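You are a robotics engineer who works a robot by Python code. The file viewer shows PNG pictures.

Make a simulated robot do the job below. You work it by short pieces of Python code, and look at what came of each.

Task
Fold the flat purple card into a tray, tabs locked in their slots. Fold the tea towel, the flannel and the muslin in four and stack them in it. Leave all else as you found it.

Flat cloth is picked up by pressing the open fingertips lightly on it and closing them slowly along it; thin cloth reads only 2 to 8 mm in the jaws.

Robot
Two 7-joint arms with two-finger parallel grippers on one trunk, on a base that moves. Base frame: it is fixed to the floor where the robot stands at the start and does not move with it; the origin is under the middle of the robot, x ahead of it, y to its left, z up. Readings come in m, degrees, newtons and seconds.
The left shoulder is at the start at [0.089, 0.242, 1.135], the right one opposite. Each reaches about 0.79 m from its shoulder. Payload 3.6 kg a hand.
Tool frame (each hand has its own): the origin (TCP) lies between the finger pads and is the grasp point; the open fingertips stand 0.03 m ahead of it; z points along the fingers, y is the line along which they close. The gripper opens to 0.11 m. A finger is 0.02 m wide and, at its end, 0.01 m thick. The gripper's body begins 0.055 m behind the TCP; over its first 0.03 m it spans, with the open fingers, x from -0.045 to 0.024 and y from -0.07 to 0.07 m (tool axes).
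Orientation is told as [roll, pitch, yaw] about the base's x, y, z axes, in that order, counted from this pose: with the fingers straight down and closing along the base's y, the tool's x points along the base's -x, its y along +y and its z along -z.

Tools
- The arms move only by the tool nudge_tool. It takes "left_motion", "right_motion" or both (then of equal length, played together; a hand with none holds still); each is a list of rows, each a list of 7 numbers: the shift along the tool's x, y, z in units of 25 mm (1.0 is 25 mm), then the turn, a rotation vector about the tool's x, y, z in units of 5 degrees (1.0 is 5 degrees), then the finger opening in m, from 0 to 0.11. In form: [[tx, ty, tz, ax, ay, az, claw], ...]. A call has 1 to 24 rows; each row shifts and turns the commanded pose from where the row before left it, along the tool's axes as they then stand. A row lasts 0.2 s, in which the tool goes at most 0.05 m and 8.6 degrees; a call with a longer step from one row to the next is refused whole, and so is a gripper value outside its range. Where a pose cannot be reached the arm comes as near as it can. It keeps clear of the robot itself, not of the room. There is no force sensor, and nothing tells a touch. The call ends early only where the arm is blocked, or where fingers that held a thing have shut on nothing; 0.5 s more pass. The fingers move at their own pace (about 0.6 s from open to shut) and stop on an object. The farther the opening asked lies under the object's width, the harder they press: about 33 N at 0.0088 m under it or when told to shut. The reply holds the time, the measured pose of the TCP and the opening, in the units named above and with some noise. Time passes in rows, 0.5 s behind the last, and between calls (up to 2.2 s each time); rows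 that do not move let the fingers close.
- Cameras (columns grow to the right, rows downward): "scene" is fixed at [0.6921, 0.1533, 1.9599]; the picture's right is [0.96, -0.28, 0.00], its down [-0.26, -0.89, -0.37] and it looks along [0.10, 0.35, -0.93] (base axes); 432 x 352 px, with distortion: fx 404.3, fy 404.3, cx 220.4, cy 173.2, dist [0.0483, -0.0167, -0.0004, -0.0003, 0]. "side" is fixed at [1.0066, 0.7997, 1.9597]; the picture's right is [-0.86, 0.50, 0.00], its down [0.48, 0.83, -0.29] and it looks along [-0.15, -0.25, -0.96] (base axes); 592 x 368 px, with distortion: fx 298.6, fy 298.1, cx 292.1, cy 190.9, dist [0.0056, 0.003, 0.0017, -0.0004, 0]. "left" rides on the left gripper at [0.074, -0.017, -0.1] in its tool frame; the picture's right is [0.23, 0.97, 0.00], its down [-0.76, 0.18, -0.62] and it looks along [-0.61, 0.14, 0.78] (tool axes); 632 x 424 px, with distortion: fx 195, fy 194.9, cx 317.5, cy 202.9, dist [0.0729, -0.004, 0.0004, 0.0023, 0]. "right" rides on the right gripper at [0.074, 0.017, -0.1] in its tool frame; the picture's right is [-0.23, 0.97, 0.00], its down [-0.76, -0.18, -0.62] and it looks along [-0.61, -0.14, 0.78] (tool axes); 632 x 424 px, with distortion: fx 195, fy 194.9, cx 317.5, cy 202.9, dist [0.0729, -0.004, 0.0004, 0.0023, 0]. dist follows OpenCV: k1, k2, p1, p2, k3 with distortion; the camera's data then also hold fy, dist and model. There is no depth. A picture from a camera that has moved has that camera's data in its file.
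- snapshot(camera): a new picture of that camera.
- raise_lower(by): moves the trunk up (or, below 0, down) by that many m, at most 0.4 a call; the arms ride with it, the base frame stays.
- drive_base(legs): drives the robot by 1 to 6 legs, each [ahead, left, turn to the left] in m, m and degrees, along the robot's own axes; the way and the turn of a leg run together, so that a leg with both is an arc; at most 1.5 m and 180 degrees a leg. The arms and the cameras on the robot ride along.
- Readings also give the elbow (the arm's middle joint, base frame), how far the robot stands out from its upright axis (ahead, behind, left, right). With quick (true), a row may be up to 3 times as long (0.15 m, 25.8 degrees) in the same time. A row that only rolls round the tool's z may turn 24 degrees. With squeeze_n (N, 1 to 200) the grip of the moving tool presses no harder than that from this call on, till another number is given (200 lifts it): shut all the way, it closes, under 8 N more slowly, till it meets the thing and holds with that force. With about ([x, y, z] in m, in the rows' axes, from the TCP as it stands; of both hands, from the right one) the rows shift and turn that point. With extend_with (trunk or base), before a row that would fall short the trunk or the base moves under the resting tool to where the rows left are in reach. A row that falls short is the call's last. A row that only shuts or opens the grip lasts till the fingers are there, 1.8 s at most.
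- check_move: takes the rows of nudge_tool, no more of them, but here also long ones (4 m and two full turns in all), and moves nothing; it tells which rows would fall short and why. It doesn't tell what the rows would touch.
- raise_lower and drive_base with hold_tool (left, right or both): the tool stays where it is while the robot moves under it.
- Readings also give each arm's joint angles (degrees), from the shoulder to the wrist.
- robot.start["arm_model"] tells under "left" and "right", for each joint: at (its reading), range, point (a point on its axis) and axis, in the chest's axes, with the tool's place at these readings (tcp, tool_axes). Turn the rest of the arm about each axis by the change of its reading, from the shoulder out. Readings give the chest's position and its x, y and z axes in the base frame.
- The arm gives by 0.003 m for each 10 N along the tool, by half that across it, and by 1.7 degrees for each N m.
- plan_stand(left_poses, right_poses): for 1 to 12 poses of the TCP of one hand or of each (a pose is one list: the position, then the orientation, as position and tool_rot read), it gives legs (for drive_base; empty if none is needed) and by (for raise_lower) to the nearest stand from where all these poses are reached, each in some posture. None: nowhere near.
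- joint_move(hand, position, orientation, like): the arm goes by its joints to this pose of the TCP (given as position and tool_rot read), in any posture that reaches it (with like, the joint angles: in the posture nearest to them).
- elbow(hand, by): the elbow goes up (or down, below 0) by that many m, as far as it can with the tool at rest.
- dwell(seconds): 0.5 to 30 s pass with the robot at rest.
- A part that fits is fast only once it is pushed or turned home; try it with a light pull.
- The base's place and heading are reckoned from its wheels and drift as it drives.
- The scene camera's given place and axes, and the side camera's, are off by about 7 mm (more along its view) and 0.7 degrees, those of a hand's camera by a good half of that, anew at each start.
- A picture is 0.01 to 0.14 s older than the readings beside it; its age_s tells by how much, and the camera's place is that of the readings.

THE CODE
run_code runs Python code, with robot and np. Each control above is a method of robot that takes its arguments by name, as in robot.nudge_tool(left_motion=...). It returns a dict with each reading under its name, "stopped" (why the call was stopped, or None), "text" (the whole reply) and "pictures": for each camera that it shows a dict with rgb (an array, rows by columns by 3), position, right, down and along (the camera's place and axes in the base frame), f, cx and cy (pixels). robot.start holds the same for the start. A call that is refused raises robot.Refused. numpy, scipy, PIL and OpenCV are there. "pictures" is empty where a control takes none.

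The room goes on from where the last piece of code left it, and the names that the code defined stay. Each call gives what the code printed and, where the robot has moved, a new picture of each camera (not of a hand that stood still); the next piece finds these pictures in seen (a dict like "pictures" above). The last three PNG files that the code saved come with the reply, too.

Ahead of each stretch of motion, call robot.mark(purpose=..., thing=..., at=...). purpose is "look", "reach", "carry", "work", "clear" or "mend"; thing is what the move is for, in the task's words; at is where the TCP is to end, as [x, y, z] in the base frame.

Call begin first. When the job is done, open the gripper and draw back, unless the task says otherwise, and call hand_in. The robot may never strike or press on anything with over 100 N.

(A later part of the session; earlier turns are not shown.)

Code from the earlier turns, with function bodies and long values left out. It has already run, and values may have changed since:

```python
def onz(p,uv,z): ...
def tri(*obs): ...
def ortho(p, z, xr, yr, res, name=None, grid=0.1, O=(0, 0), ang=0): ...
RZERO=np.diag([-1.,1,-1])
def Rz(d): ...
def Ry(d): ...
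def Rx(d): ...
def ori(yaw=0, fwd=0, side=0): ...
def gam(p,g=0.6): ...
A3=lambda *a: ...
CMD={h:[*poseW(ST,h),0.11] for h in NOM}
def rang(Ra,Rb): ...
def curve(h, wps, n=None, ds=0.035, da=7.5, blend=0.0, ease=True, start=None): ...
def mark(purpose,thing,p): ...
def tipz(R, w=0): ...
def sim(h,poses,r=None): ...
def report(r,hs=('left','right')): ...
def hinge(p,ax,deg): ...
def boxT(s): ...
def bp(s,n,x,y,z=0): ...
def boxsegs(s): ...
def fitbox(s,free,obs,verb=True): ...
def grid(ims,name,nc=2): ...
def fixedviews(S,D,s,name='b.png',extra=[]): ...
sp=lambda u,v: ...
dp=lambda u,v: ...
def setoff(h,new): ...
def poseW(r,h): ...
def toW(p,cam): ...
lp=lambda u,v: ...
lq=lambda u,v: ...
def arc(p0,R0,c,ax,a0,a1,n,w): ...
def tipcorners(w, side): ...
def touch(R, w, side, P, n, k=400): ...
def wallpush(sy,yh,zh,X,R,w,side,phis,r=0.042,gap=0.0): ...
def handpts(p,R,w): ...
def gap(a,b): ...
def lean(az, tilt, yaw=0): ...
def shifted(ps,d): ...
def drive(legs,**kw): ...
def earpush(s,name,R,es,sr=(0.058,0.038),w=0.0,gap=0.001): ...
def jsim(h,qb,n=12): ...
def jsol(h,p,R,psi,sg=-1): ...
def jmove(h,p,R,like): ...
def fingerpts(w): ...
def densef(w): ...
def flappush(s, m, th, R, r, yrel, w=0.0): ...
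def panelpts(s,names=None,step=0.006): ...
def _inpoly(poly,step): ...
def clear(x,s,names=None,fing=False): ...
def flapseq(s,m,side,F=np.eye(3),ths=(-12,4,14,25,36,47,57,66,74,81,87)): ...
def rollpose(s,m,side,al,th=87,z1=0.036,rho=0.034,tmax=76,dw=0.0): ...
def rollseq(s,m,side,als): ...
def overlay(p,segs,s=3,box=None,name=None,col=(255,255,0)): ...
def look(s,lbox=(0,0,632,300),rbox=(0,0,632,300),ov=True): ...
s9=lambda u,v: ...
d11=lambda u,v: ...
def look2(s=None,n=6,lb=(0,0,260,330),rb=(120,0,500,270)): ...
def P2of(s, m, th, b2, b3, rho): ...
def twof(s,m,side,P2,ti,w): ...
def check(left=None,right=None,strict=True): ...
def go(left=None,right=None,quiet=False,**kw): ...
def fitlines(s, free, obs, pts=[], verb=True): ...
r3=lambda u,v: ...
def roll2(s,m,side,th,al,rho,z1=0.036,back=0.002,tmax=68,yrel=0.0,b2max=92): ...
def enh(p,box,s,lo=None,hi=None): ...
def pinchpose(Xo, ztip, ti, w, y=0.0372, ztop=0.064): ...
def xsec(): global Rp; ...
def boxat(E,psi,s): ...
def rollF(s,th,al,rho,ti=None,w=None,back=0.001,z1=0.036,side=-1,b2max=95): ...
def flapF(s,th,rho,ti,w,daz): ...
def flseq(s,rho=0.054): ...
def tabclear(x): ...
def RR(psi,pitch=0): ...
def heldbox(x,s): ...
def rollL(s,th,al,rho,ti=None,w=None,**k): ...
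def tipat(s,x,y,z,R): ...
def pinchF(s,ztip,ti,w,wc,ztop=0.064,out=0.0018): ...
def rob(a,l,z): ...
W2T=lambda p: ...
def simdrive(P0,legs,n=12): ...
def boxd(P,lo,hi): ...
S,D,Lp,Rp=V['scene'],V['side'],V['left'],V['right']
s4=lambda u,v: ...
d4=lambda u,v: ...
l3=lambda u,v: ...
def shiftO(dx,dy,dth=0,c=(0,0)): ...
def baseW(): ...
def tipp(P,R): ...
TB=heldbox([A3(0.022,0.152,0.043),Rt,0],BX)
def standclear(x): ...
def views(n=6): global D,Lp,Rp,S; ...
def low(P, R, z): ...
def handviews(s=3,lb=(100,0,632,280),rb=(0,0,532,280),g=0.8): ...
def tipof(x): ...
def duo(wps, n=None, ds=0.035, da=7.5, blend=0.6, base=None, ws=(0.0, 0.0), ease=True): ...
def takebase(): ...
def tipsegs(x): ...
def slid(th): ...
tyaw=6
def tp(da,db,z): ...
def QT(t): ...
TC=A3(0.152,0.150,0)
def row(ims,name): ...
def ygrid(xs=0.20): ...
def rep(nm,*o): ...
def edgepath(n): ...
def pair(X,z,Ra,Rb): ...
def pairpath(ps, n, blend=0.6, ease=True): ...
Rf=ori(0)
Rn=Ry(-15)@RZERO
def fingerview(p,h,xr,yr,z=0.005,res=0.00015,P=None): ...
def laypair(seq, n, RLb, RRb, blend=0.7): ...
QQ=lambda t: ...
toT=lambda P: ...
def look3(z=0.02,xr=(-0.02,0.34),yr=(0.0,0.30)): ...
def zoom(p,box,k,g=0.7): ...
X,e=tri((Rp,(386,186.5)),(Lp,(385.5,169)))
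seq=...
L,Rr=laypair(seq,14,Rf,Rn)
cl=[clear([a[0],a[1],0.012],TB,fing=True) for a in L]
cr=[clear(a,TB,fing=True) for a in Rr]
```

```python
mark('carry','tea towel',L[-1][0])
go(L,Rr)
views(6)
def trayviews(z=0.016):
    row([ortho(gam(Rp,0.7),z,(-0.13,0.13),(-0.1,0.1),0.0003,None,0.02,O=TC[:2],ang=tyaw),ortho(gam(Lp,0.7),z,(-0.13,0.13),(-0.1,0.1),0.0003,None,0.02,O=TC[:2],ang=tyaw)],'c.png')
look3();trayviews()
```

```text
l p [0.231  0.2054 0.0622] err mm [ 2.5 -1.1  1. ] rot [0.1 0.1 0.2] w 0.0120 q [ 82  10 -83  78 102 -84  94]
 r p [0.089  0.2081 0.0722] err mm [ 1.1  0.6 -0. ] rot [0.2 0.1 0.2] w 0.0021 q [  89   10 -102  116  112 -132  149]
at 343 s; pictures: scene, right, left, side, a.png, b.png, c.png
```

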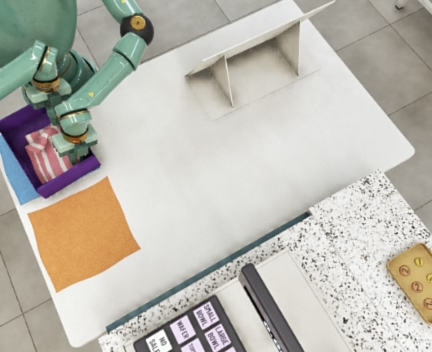

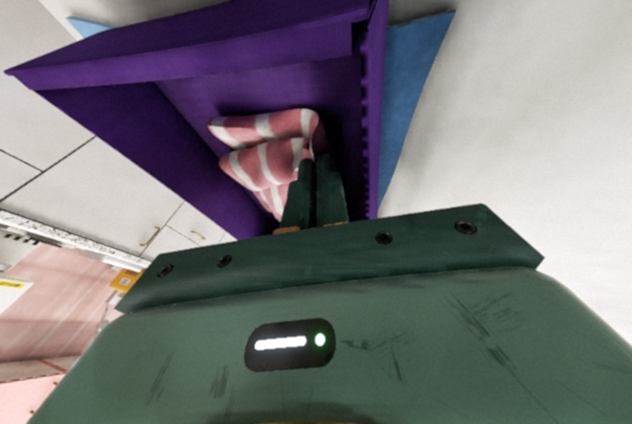

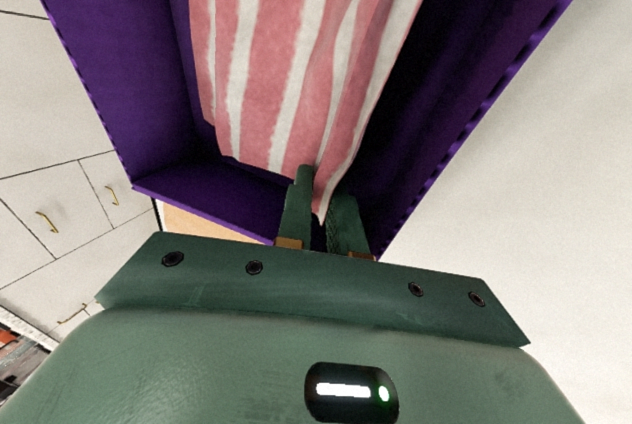

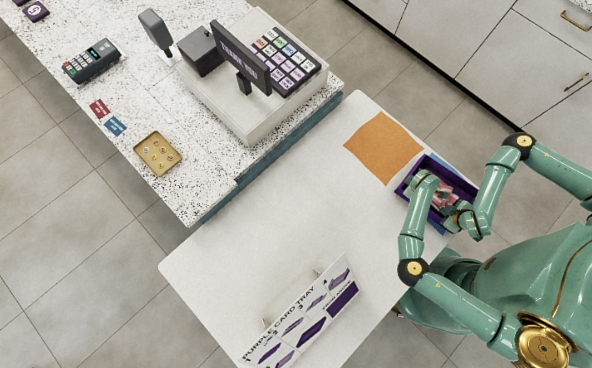

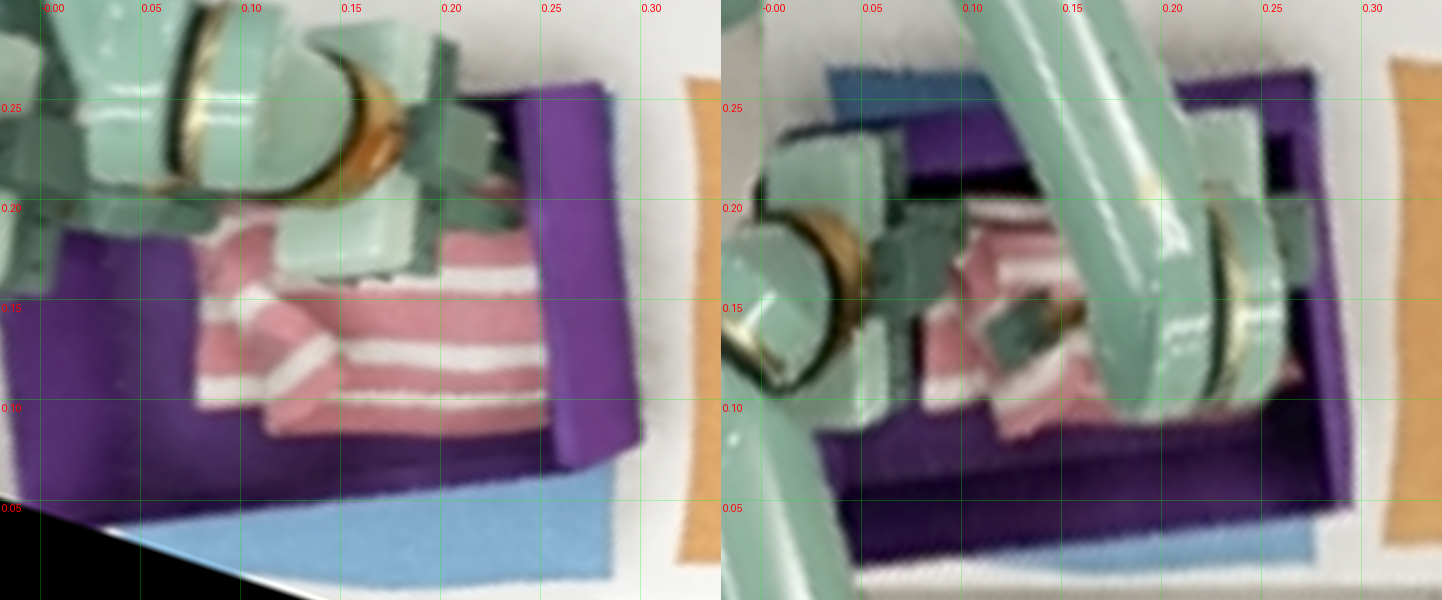

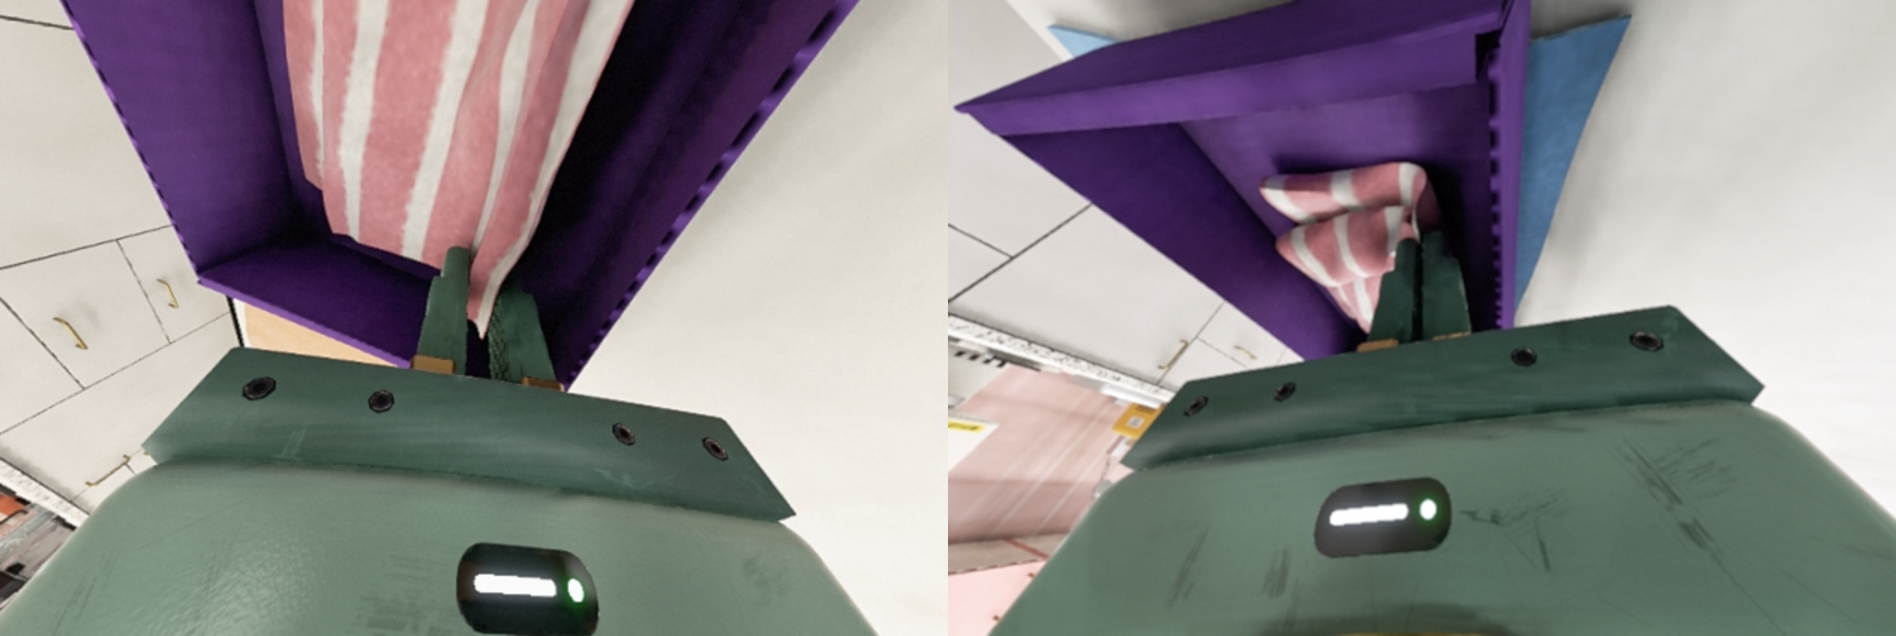

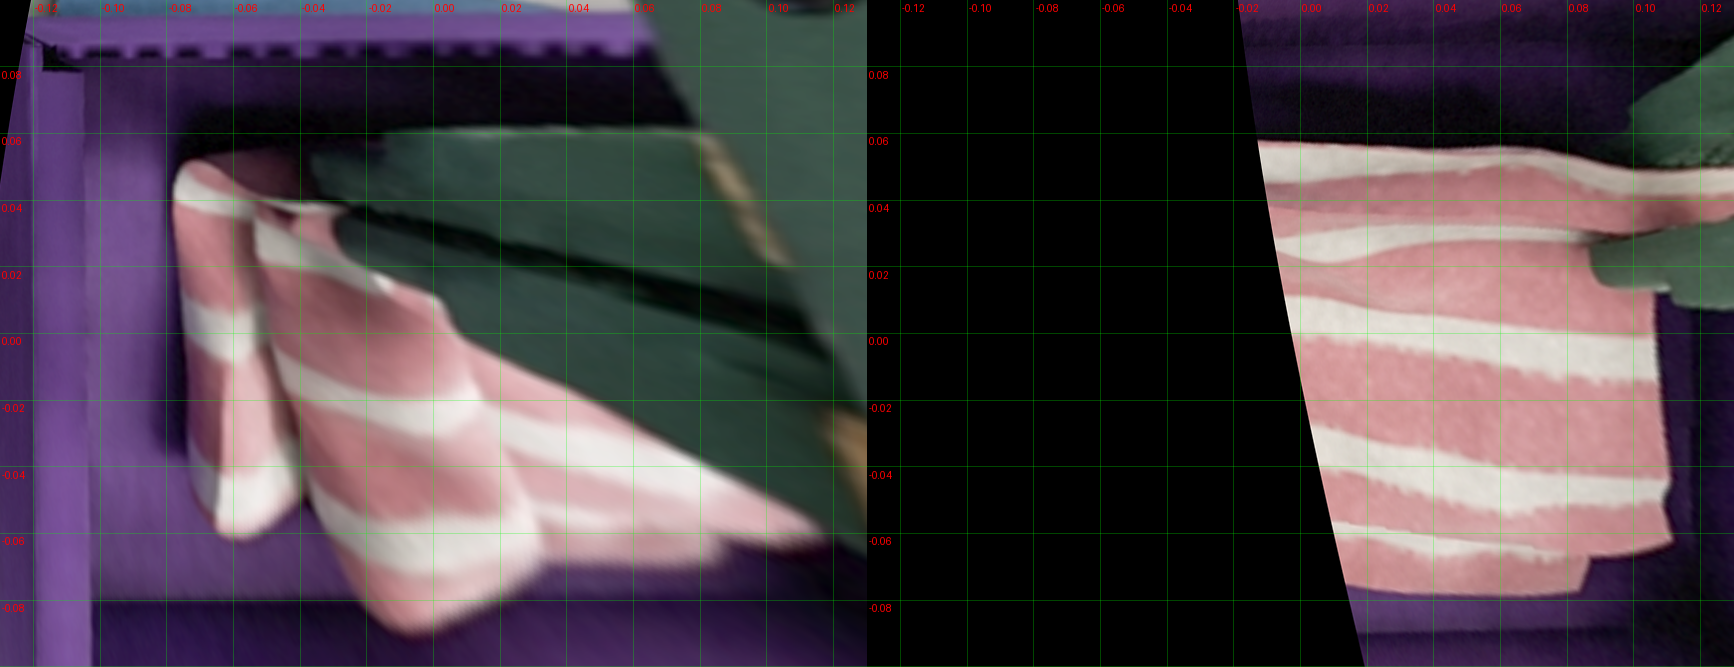

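```python
row([zoom(Rp,(190,90,350,235),7,0.7)],'a.png')
row([zoom(S,(15,115,80,190),12),zoom(D,(415,175,470,230),16)],'b.png')
```

```text
at 343 s; pictures: a.png, b.png
```

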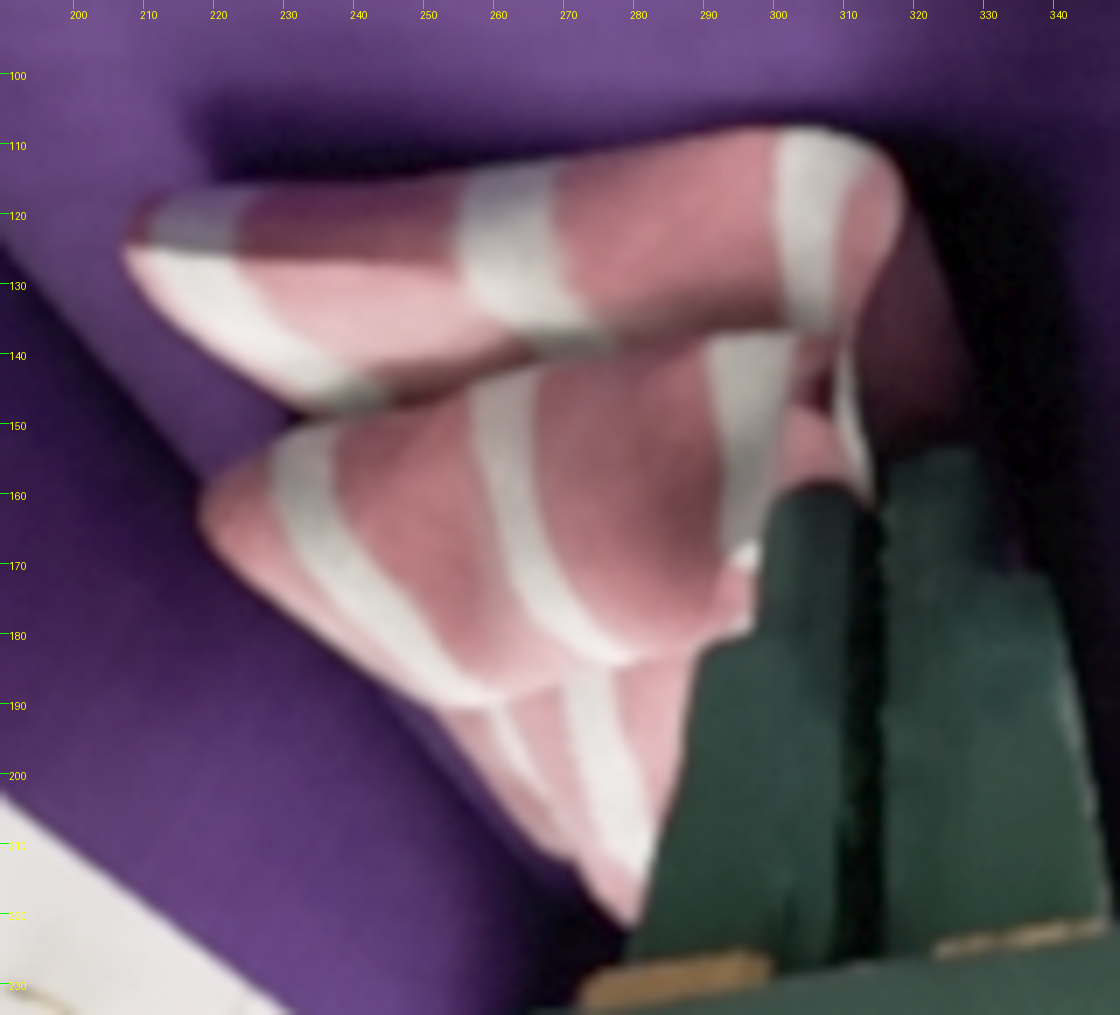

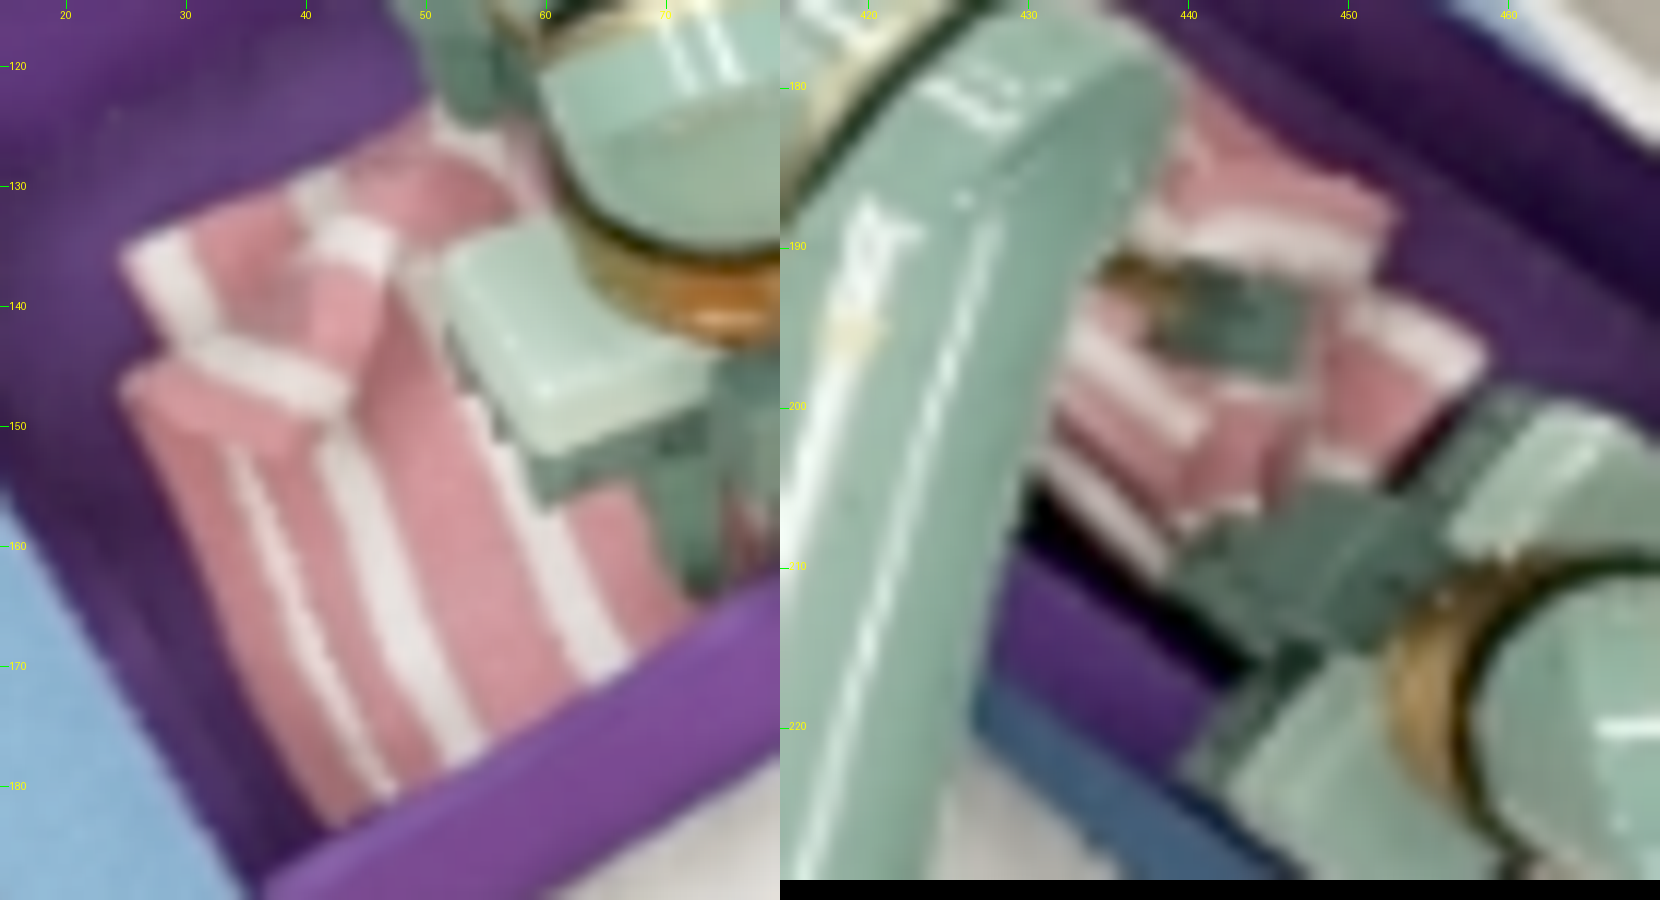

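```python
RL0,RR0=CMD['left'][1],CMD['right'][1]
pl,pr=CMD['left'][0],CMD['right'][0]
u=Rz(tyaw)@A3([0,1,0])
L=[[pl,RL0,0.028],[pl,RL0,0.028]]
Rr=[[pr-u*0.003,RR0,0.02],[pr-u*0.005,RR0,0.02]]
RL1=Rz(tyaw)@Rx(-16)@ori(-40)
L+=curve('left',[(pl-RL0[:,2]*0.05,RL0,0.028),(tipp(tp(0.115,0.05,0.125),RL1),RL1,0.035)],n=9,blend=0.5,start=L[-1])
RR1=Rz(tyaw)@Ry(-15)@RZERO
Rr+=curve('right',[(Rr[-1][0]-RR0[:,2]*0.04,RR0,0.02),(tipp(tp(-0.03,0.0,0.10),RR1),RR1,0.02)],n=9,blend=0.5,start=Rr[-1])
print([round(float(gap(a,b)),3) for a,b in zip(L,Rr)])
cl=[clear(a,TB,fing=True) for a in L];cr=[clear(a,TB,fing=True) for a in Rr]
print([c[0] for c in cl],[c[0] for c in cr])
print([round(rang(a[1],b[1]),1) for a,b in zip(L,L[1:])])
check(L,Rr)
```

```text
[0.023, 0.024, 0.026, 0.034, 0.037, 0.036, 0.038, 0.043, 0.056, 0.068, 0.076]
[0.009, 0.009, 0.009, 0.016, 0.018, 0.022, 0.028, 0.032, 0.039, 0.045, 0.048] [0.005, 0.007, 0.007, 0.014, 0.018, 0.027, 0.038, 0.05, 0.061, 0.073, 0.079]
[np.float64(0.0), np.float64(0.0), np.float64(0.5), np.float64(4.6), np.float64(6.4), np.float64(6.4), np.float64(6.4), np.float64(6.4), np.float64(6.4), np.float64(3.2)]
check 11 every row is in reach
at 343 s; pictures: scene, side
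```

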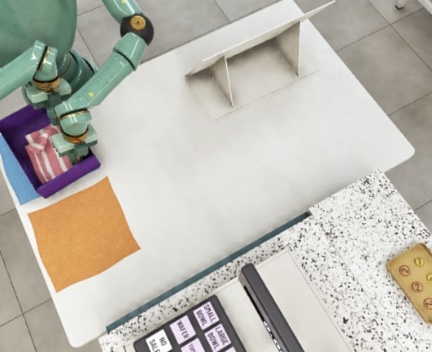

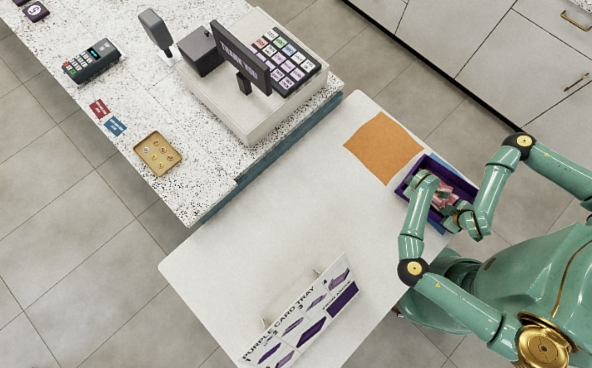

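```python
Rr=[[pr-u*0.004,RR0,0.016],[pr-u*0.006,RR0,0.016]]
Rr+=curve('right',[(Rr[-1][0]-RR0[:,2]*0.04,RR0,0.018),(tipp(tp(-0.03,0.0,0.10),RR1),RR1,0.02)],n=9,blend=0.5,start=Rr[-1])
mark('clear','tea towel',L[-1][0])
go(L,Rr)
views(6);look3();trayviews(0.02)
```

```text
l p [0.2629 0.2186 0.1542] err mm [ 2.6 -1.4  0.4] rot [-0.1 -0.  -0.1] w 0.0342 q [  90    8  -76   72  114 -100   58]
 r p [0.1163 0.1462 0.1288] err mm [ 1.8  0.1 -0.2] rot [-0.2 -0.2  0.2] w 0.0189 q [  82   35  -80  130  104 -122  128]
at 346 s; pictures: scene, right, left, side, a.png, b.png, c.png
```

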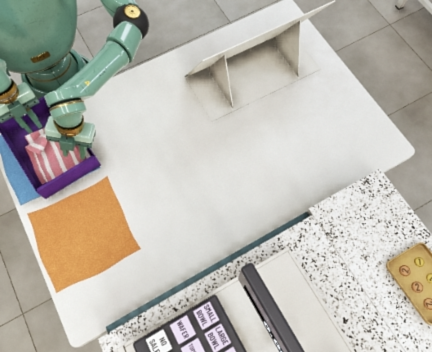

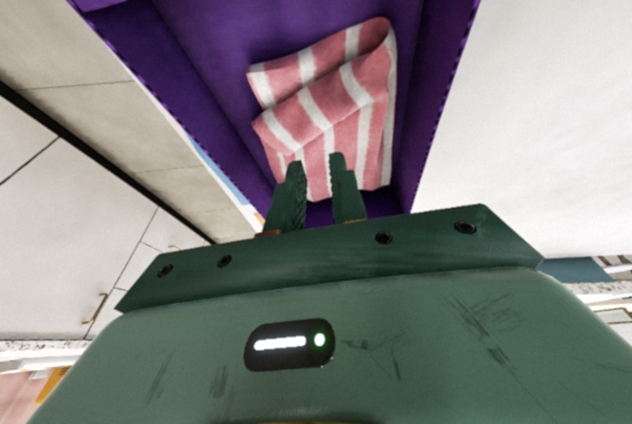

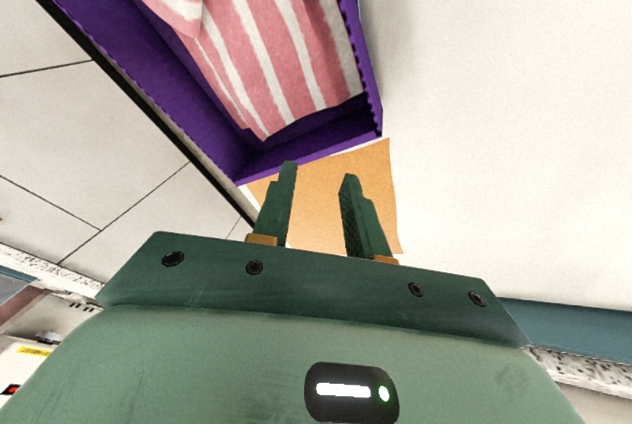

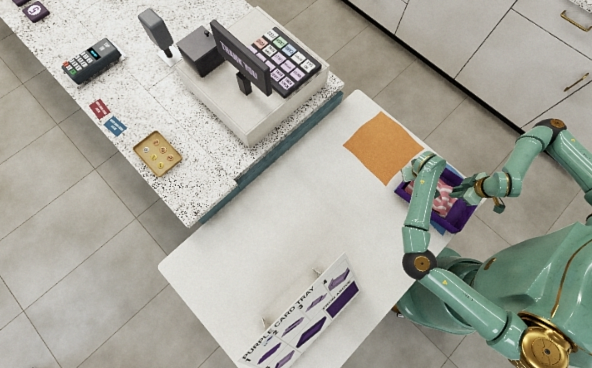

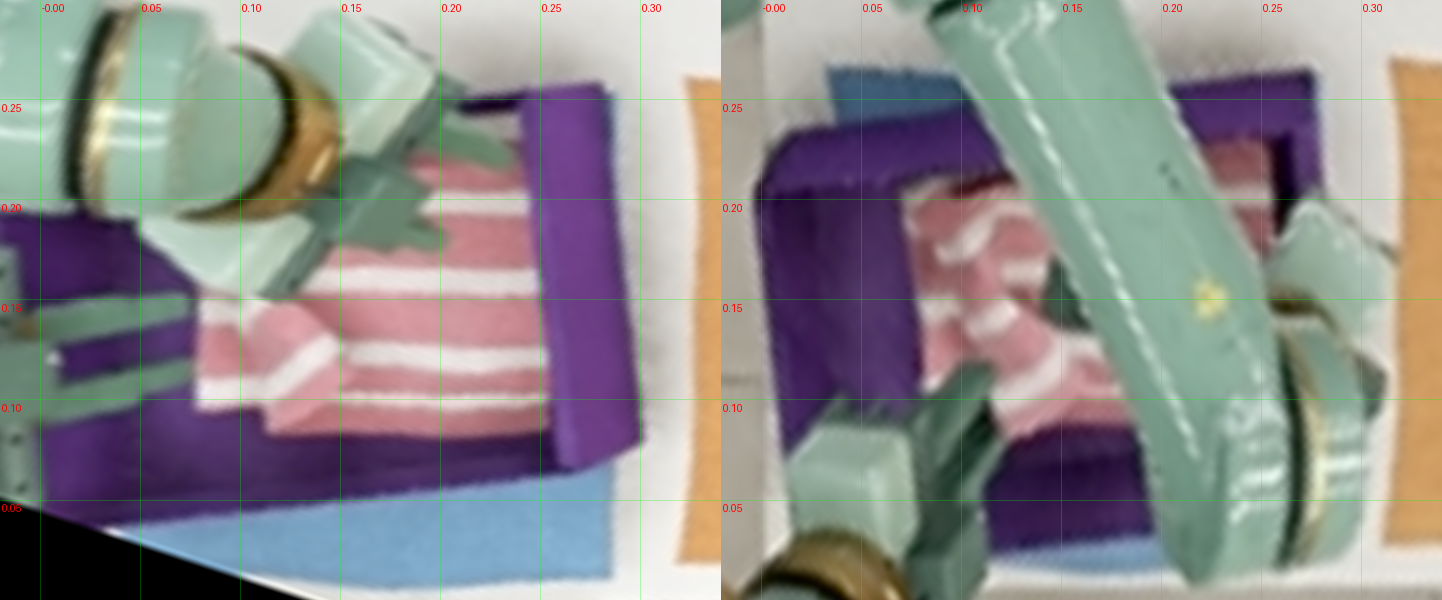

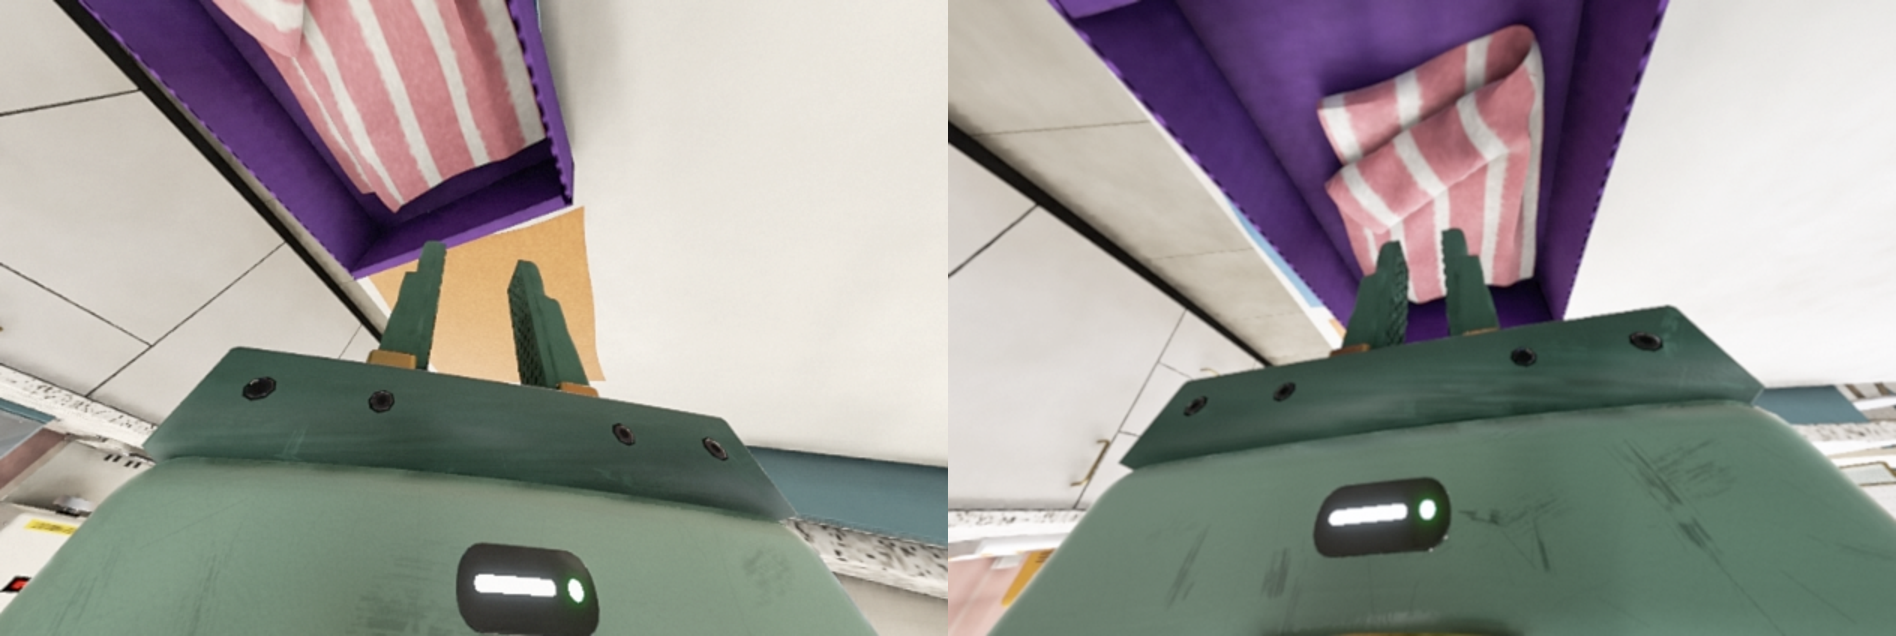

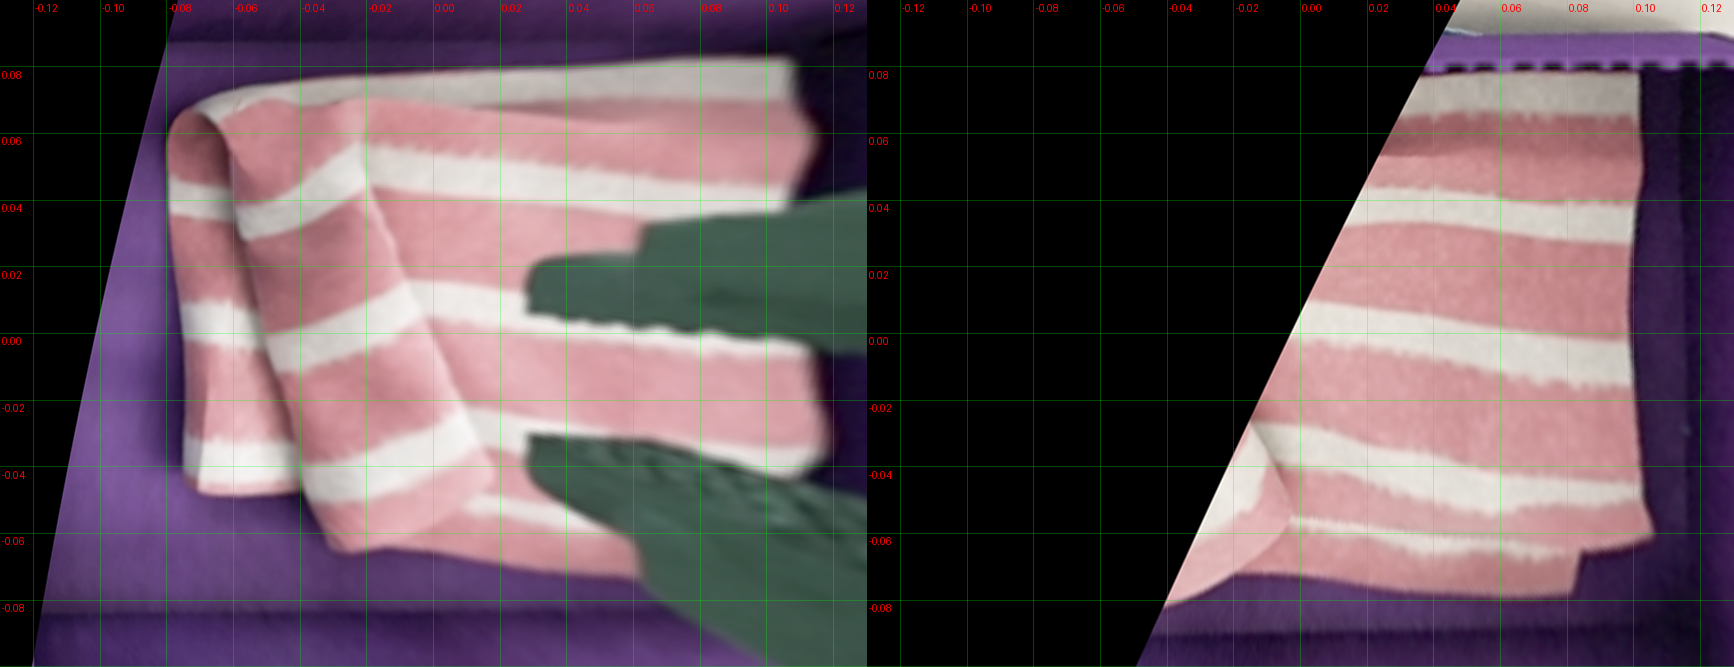

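```python
row([zoom(Rp,(230,10,410,210),5,0.8),zoom(Lp,(130,0,380,160),4,0.8)],'a.png')
row([zoom(S,(15,115,80,190),12),zoom(D,(415,175,470,230),16)],'b.png')
print(toT(Rp['position']),toT(Lp['position']),toT(S['position']),toT(D['position']))
```

```text
[-0.129  0.016  0.208] [0.048 0.116 0.236] [0.732 0.112 1.146] [0.223 0.632 1.163]
at 346 s; pictures: a.png, b.png
```

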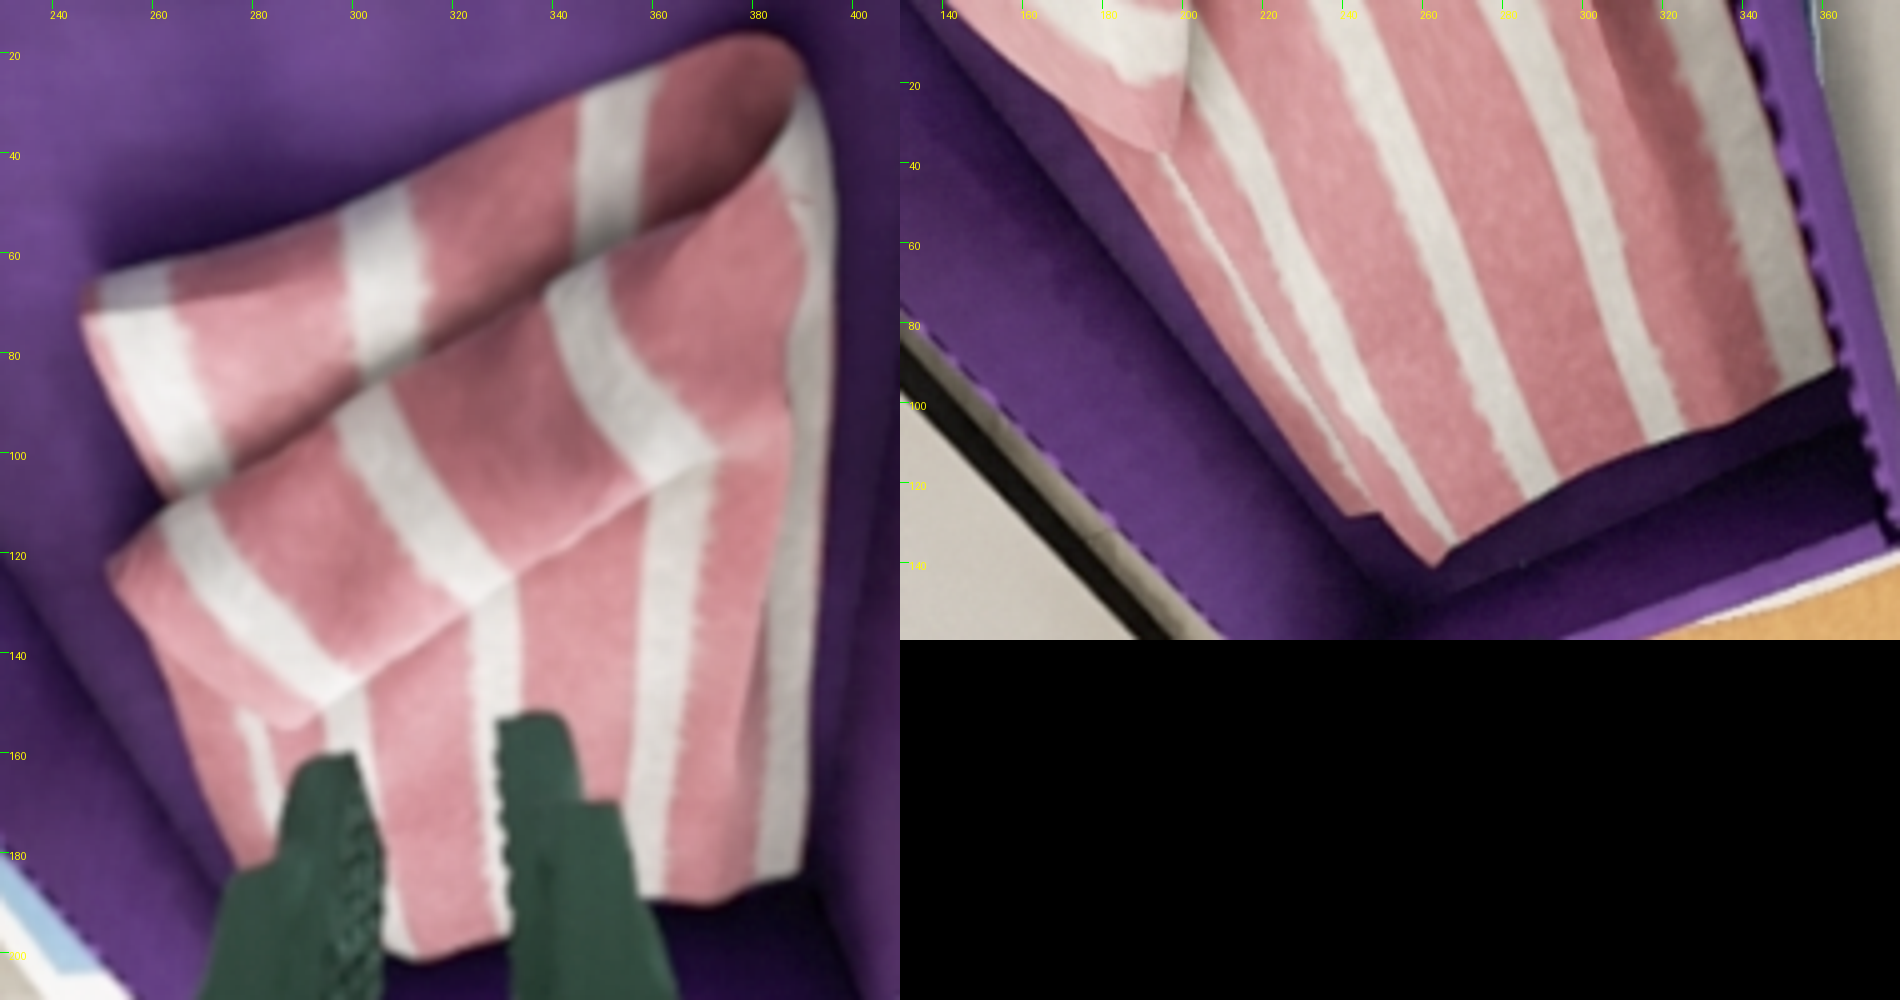

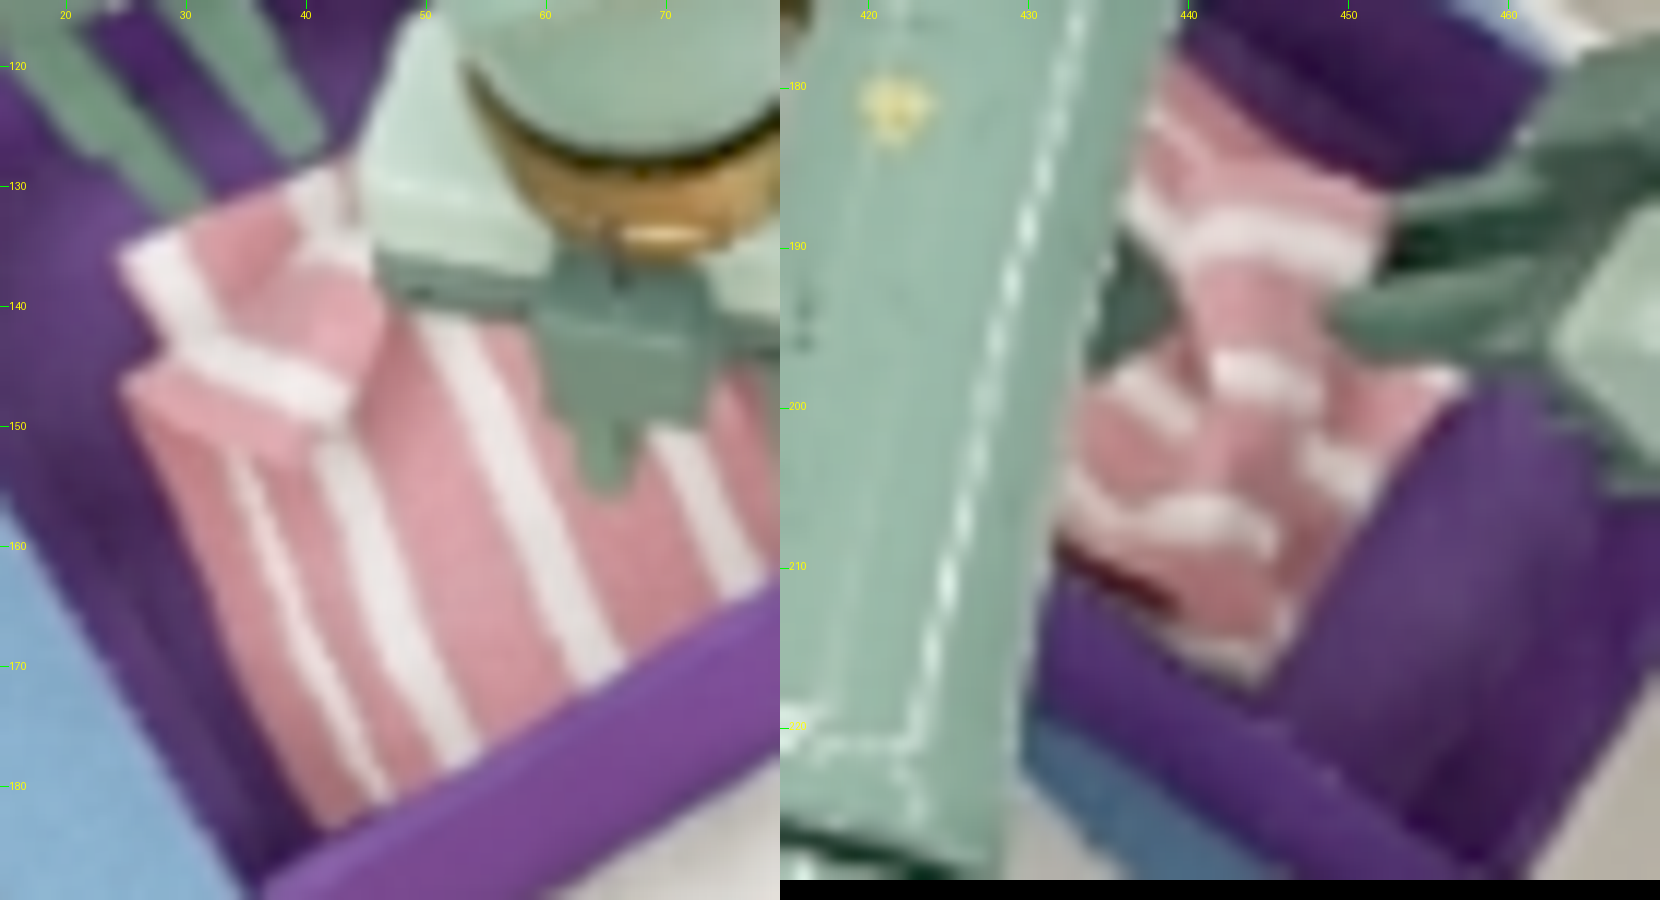

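```python
def T3(nm,*o):
    X,e=tri(*o);print(nm,toT(X),np.round(e,4));return X
T3('band corner R-L',(Rp,(288,155)),(Lp,(196,38)))
T3('band corner R-S',(Rp,(288,155)),(S,(39,153.5)))
T3('band corner L-S',(Lp,(196,38)),(S,(39,153.5)))
T3('stripe end R-L',(Rp,(292,148)),(Lp,(196,19)))
T3('stripe end R-S',(Rp,(294,148)),(S,(42,149.5)))
T3('far stripe end R-L',(Rp,(333,197)),(Lp,(290,122)))
T3('far stripe end2 R-L',(Rp,(362,189)),(Lp,(321,109)))
T3('under corner R-S',(Rp,(246,72)),(S,(24,136)))
T3('crease corner R-S',(Rp,(251,123)),(S,(24.5,146.5)))
T3('tray corner R-L',(Rp,(417,213)),(Lp,(381,136)))
T3('band stripe2 R-D',(Rp,(328,128)),(D,(441.5,198)))
```

```text
band corner R-L [ 0.002 -0.037  0.041] [0.0012 0.0012]
band corner R-S [ 0.008 -0.037  0.032] [0.0013 0.0013]
band corner L-S [ 0.005 -0.038  0.035] [0.0054 0.0054]
stripe end R-L [-0.005 -0.029  0.039] [0.0003 0.0003]
stripe end R-S [ 0.001 -0.026  0.031] [0.0031 0.0031]
far stripe end R-L [ 0.094 -0.     0.035] [0.0001 0.0001]
far stripe end2 R-L [0.095 0.04  0.032] [0.0029 0.0029]
under corner R-S [-0.073 -0.046  0.026] [0.0013 0.0013]
crease corner R-S [-0.036 -0.06   0.032] [0.0005 0.0005]
tray corner R-L [0.12  0.098 0.072] [0.009 0.009]
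band stripe2 R-D [-0.021  0.013  0.042] [0.0014 0.0014]
at 346 s; pictures: none, as the robot has not moved
```

```python
Rk=Rz(tyaw+15)@RZERO
Rk2=Rz(tyaw+10)@Ry(-8)@RZERO
wps=[(tipp(tp(0.025,-0.012,0.07),Rk),Rk,0.035),(tipp(tp(0.028,-0.012,0.023),Rk),Rk,0.035)]
Rr=curve('right',wps,n=7,blend=0.6)
Rr2=curve('right',[(tipp(tp(-0.005,-0.017,0.025),Rk),Rk,0.035),(tipp(tp(-0.035,-0.022,0.04),Rk),Rk,0.035),(tipp(tp(-0.068,-0.026,0.04),Rk2),Rk2,0.035),(tipp(tp(-0.075,-0.026,0.075),Rk2),Rk2,0.035)],n=10,blend=0.2,start=Rr[-1])
print([round(float(gap(CMD['left'],b)),3) for b in Rr+Rr2])
print([clear(a,TB,fing=True)[0] for a in Rr+Rr2])
RLg=Rz(tyaw)@Rx(-14)@ori(-90)
for db,z in((0.05,0.125),(0.09,0.13),(0.12,0.13)):
    x=[tipp(tp(0.13,db,z),RLg),RLg,0.035];print(db,[round(float(gap(x,b)),3) for b in (Rr+Rr2)[3:9]])
check(None,Rr+Rr2)
```

```text
[0.068, 0.054, 0.041, 0.028, 0.031, 0.028, 0.027, 0.032, 0.045, 0.059, 0.071, 0.081, 0.097, 0.114, 0.12, 0.121, 0.122]
[0.075, 0.068, 0.062, 0.056, 0.05, 0.028, 0.016, 0.016, 0.017, 0.021, 0.029, 0.033, 0.032, 0.032, 0.033, 0.038, 0.038]
0.05 [0.036, 0.033, 0.036, 0.035, 0.042, 0.056]
0.09 [0.062, 0.058, 0.068, 0.069, 0.074, 0.084]
0.12 [0.083, 0.08, 0.088, 0.09, 0.097, 0.107]
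check 17 every row is in reach
at 346 s; pictures: scene, side
```

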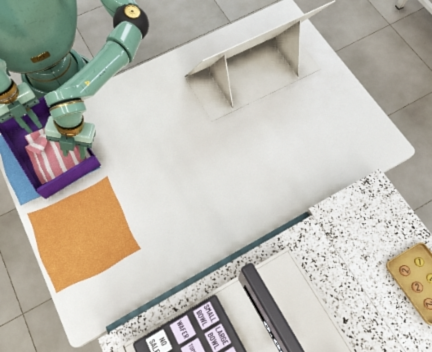

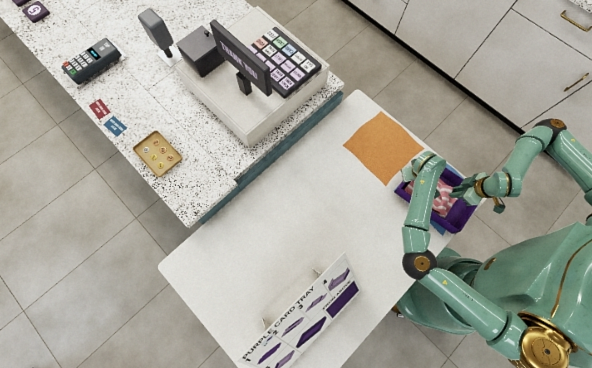

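```python
Rr=curve('right',wps,n=8,blend=0.6)
L=curve('left',[(tipp(tp(0.13,0.06,0.125),RLg),RLg,0.035)],n=8)
print([round(float(gap(a,b)),3) for a,b in zip(L,Rr)])
mark('mend','tea towel',Rr[-1][0])
go(L,Rr)
views(6)
row([zoom(Rp,(200,0,440,260),4,0.8),zoom(Lp,(0,0,400,260),2,0.8)],'a.png')
row([zoom(S,(15,115,80,190),12),zoom(D,(415,175,470,230),16)],'b.png')
```

```text
[0.07, 0.062, 0.06, 0.041, 0.03, 0.036, 0.041, 0.043]
 l p [0.2762 0.2292 0.1542] err mm [ 2.  -1.3  0.1] rot [-0.   0.3  0.1] w 0.0342 q [  88    6  -70   66  112 -108    7]
 r p [0.1823 0.1425 0.0522] err mm [ 1.1  1.6 -0.8] rot [-0.1 -0.  -0.1] w 0.0339 q [  71   29  -74  102  105 -118   88]
at 348 s; pictures: scene, right, left, side, a.png, b.png
```

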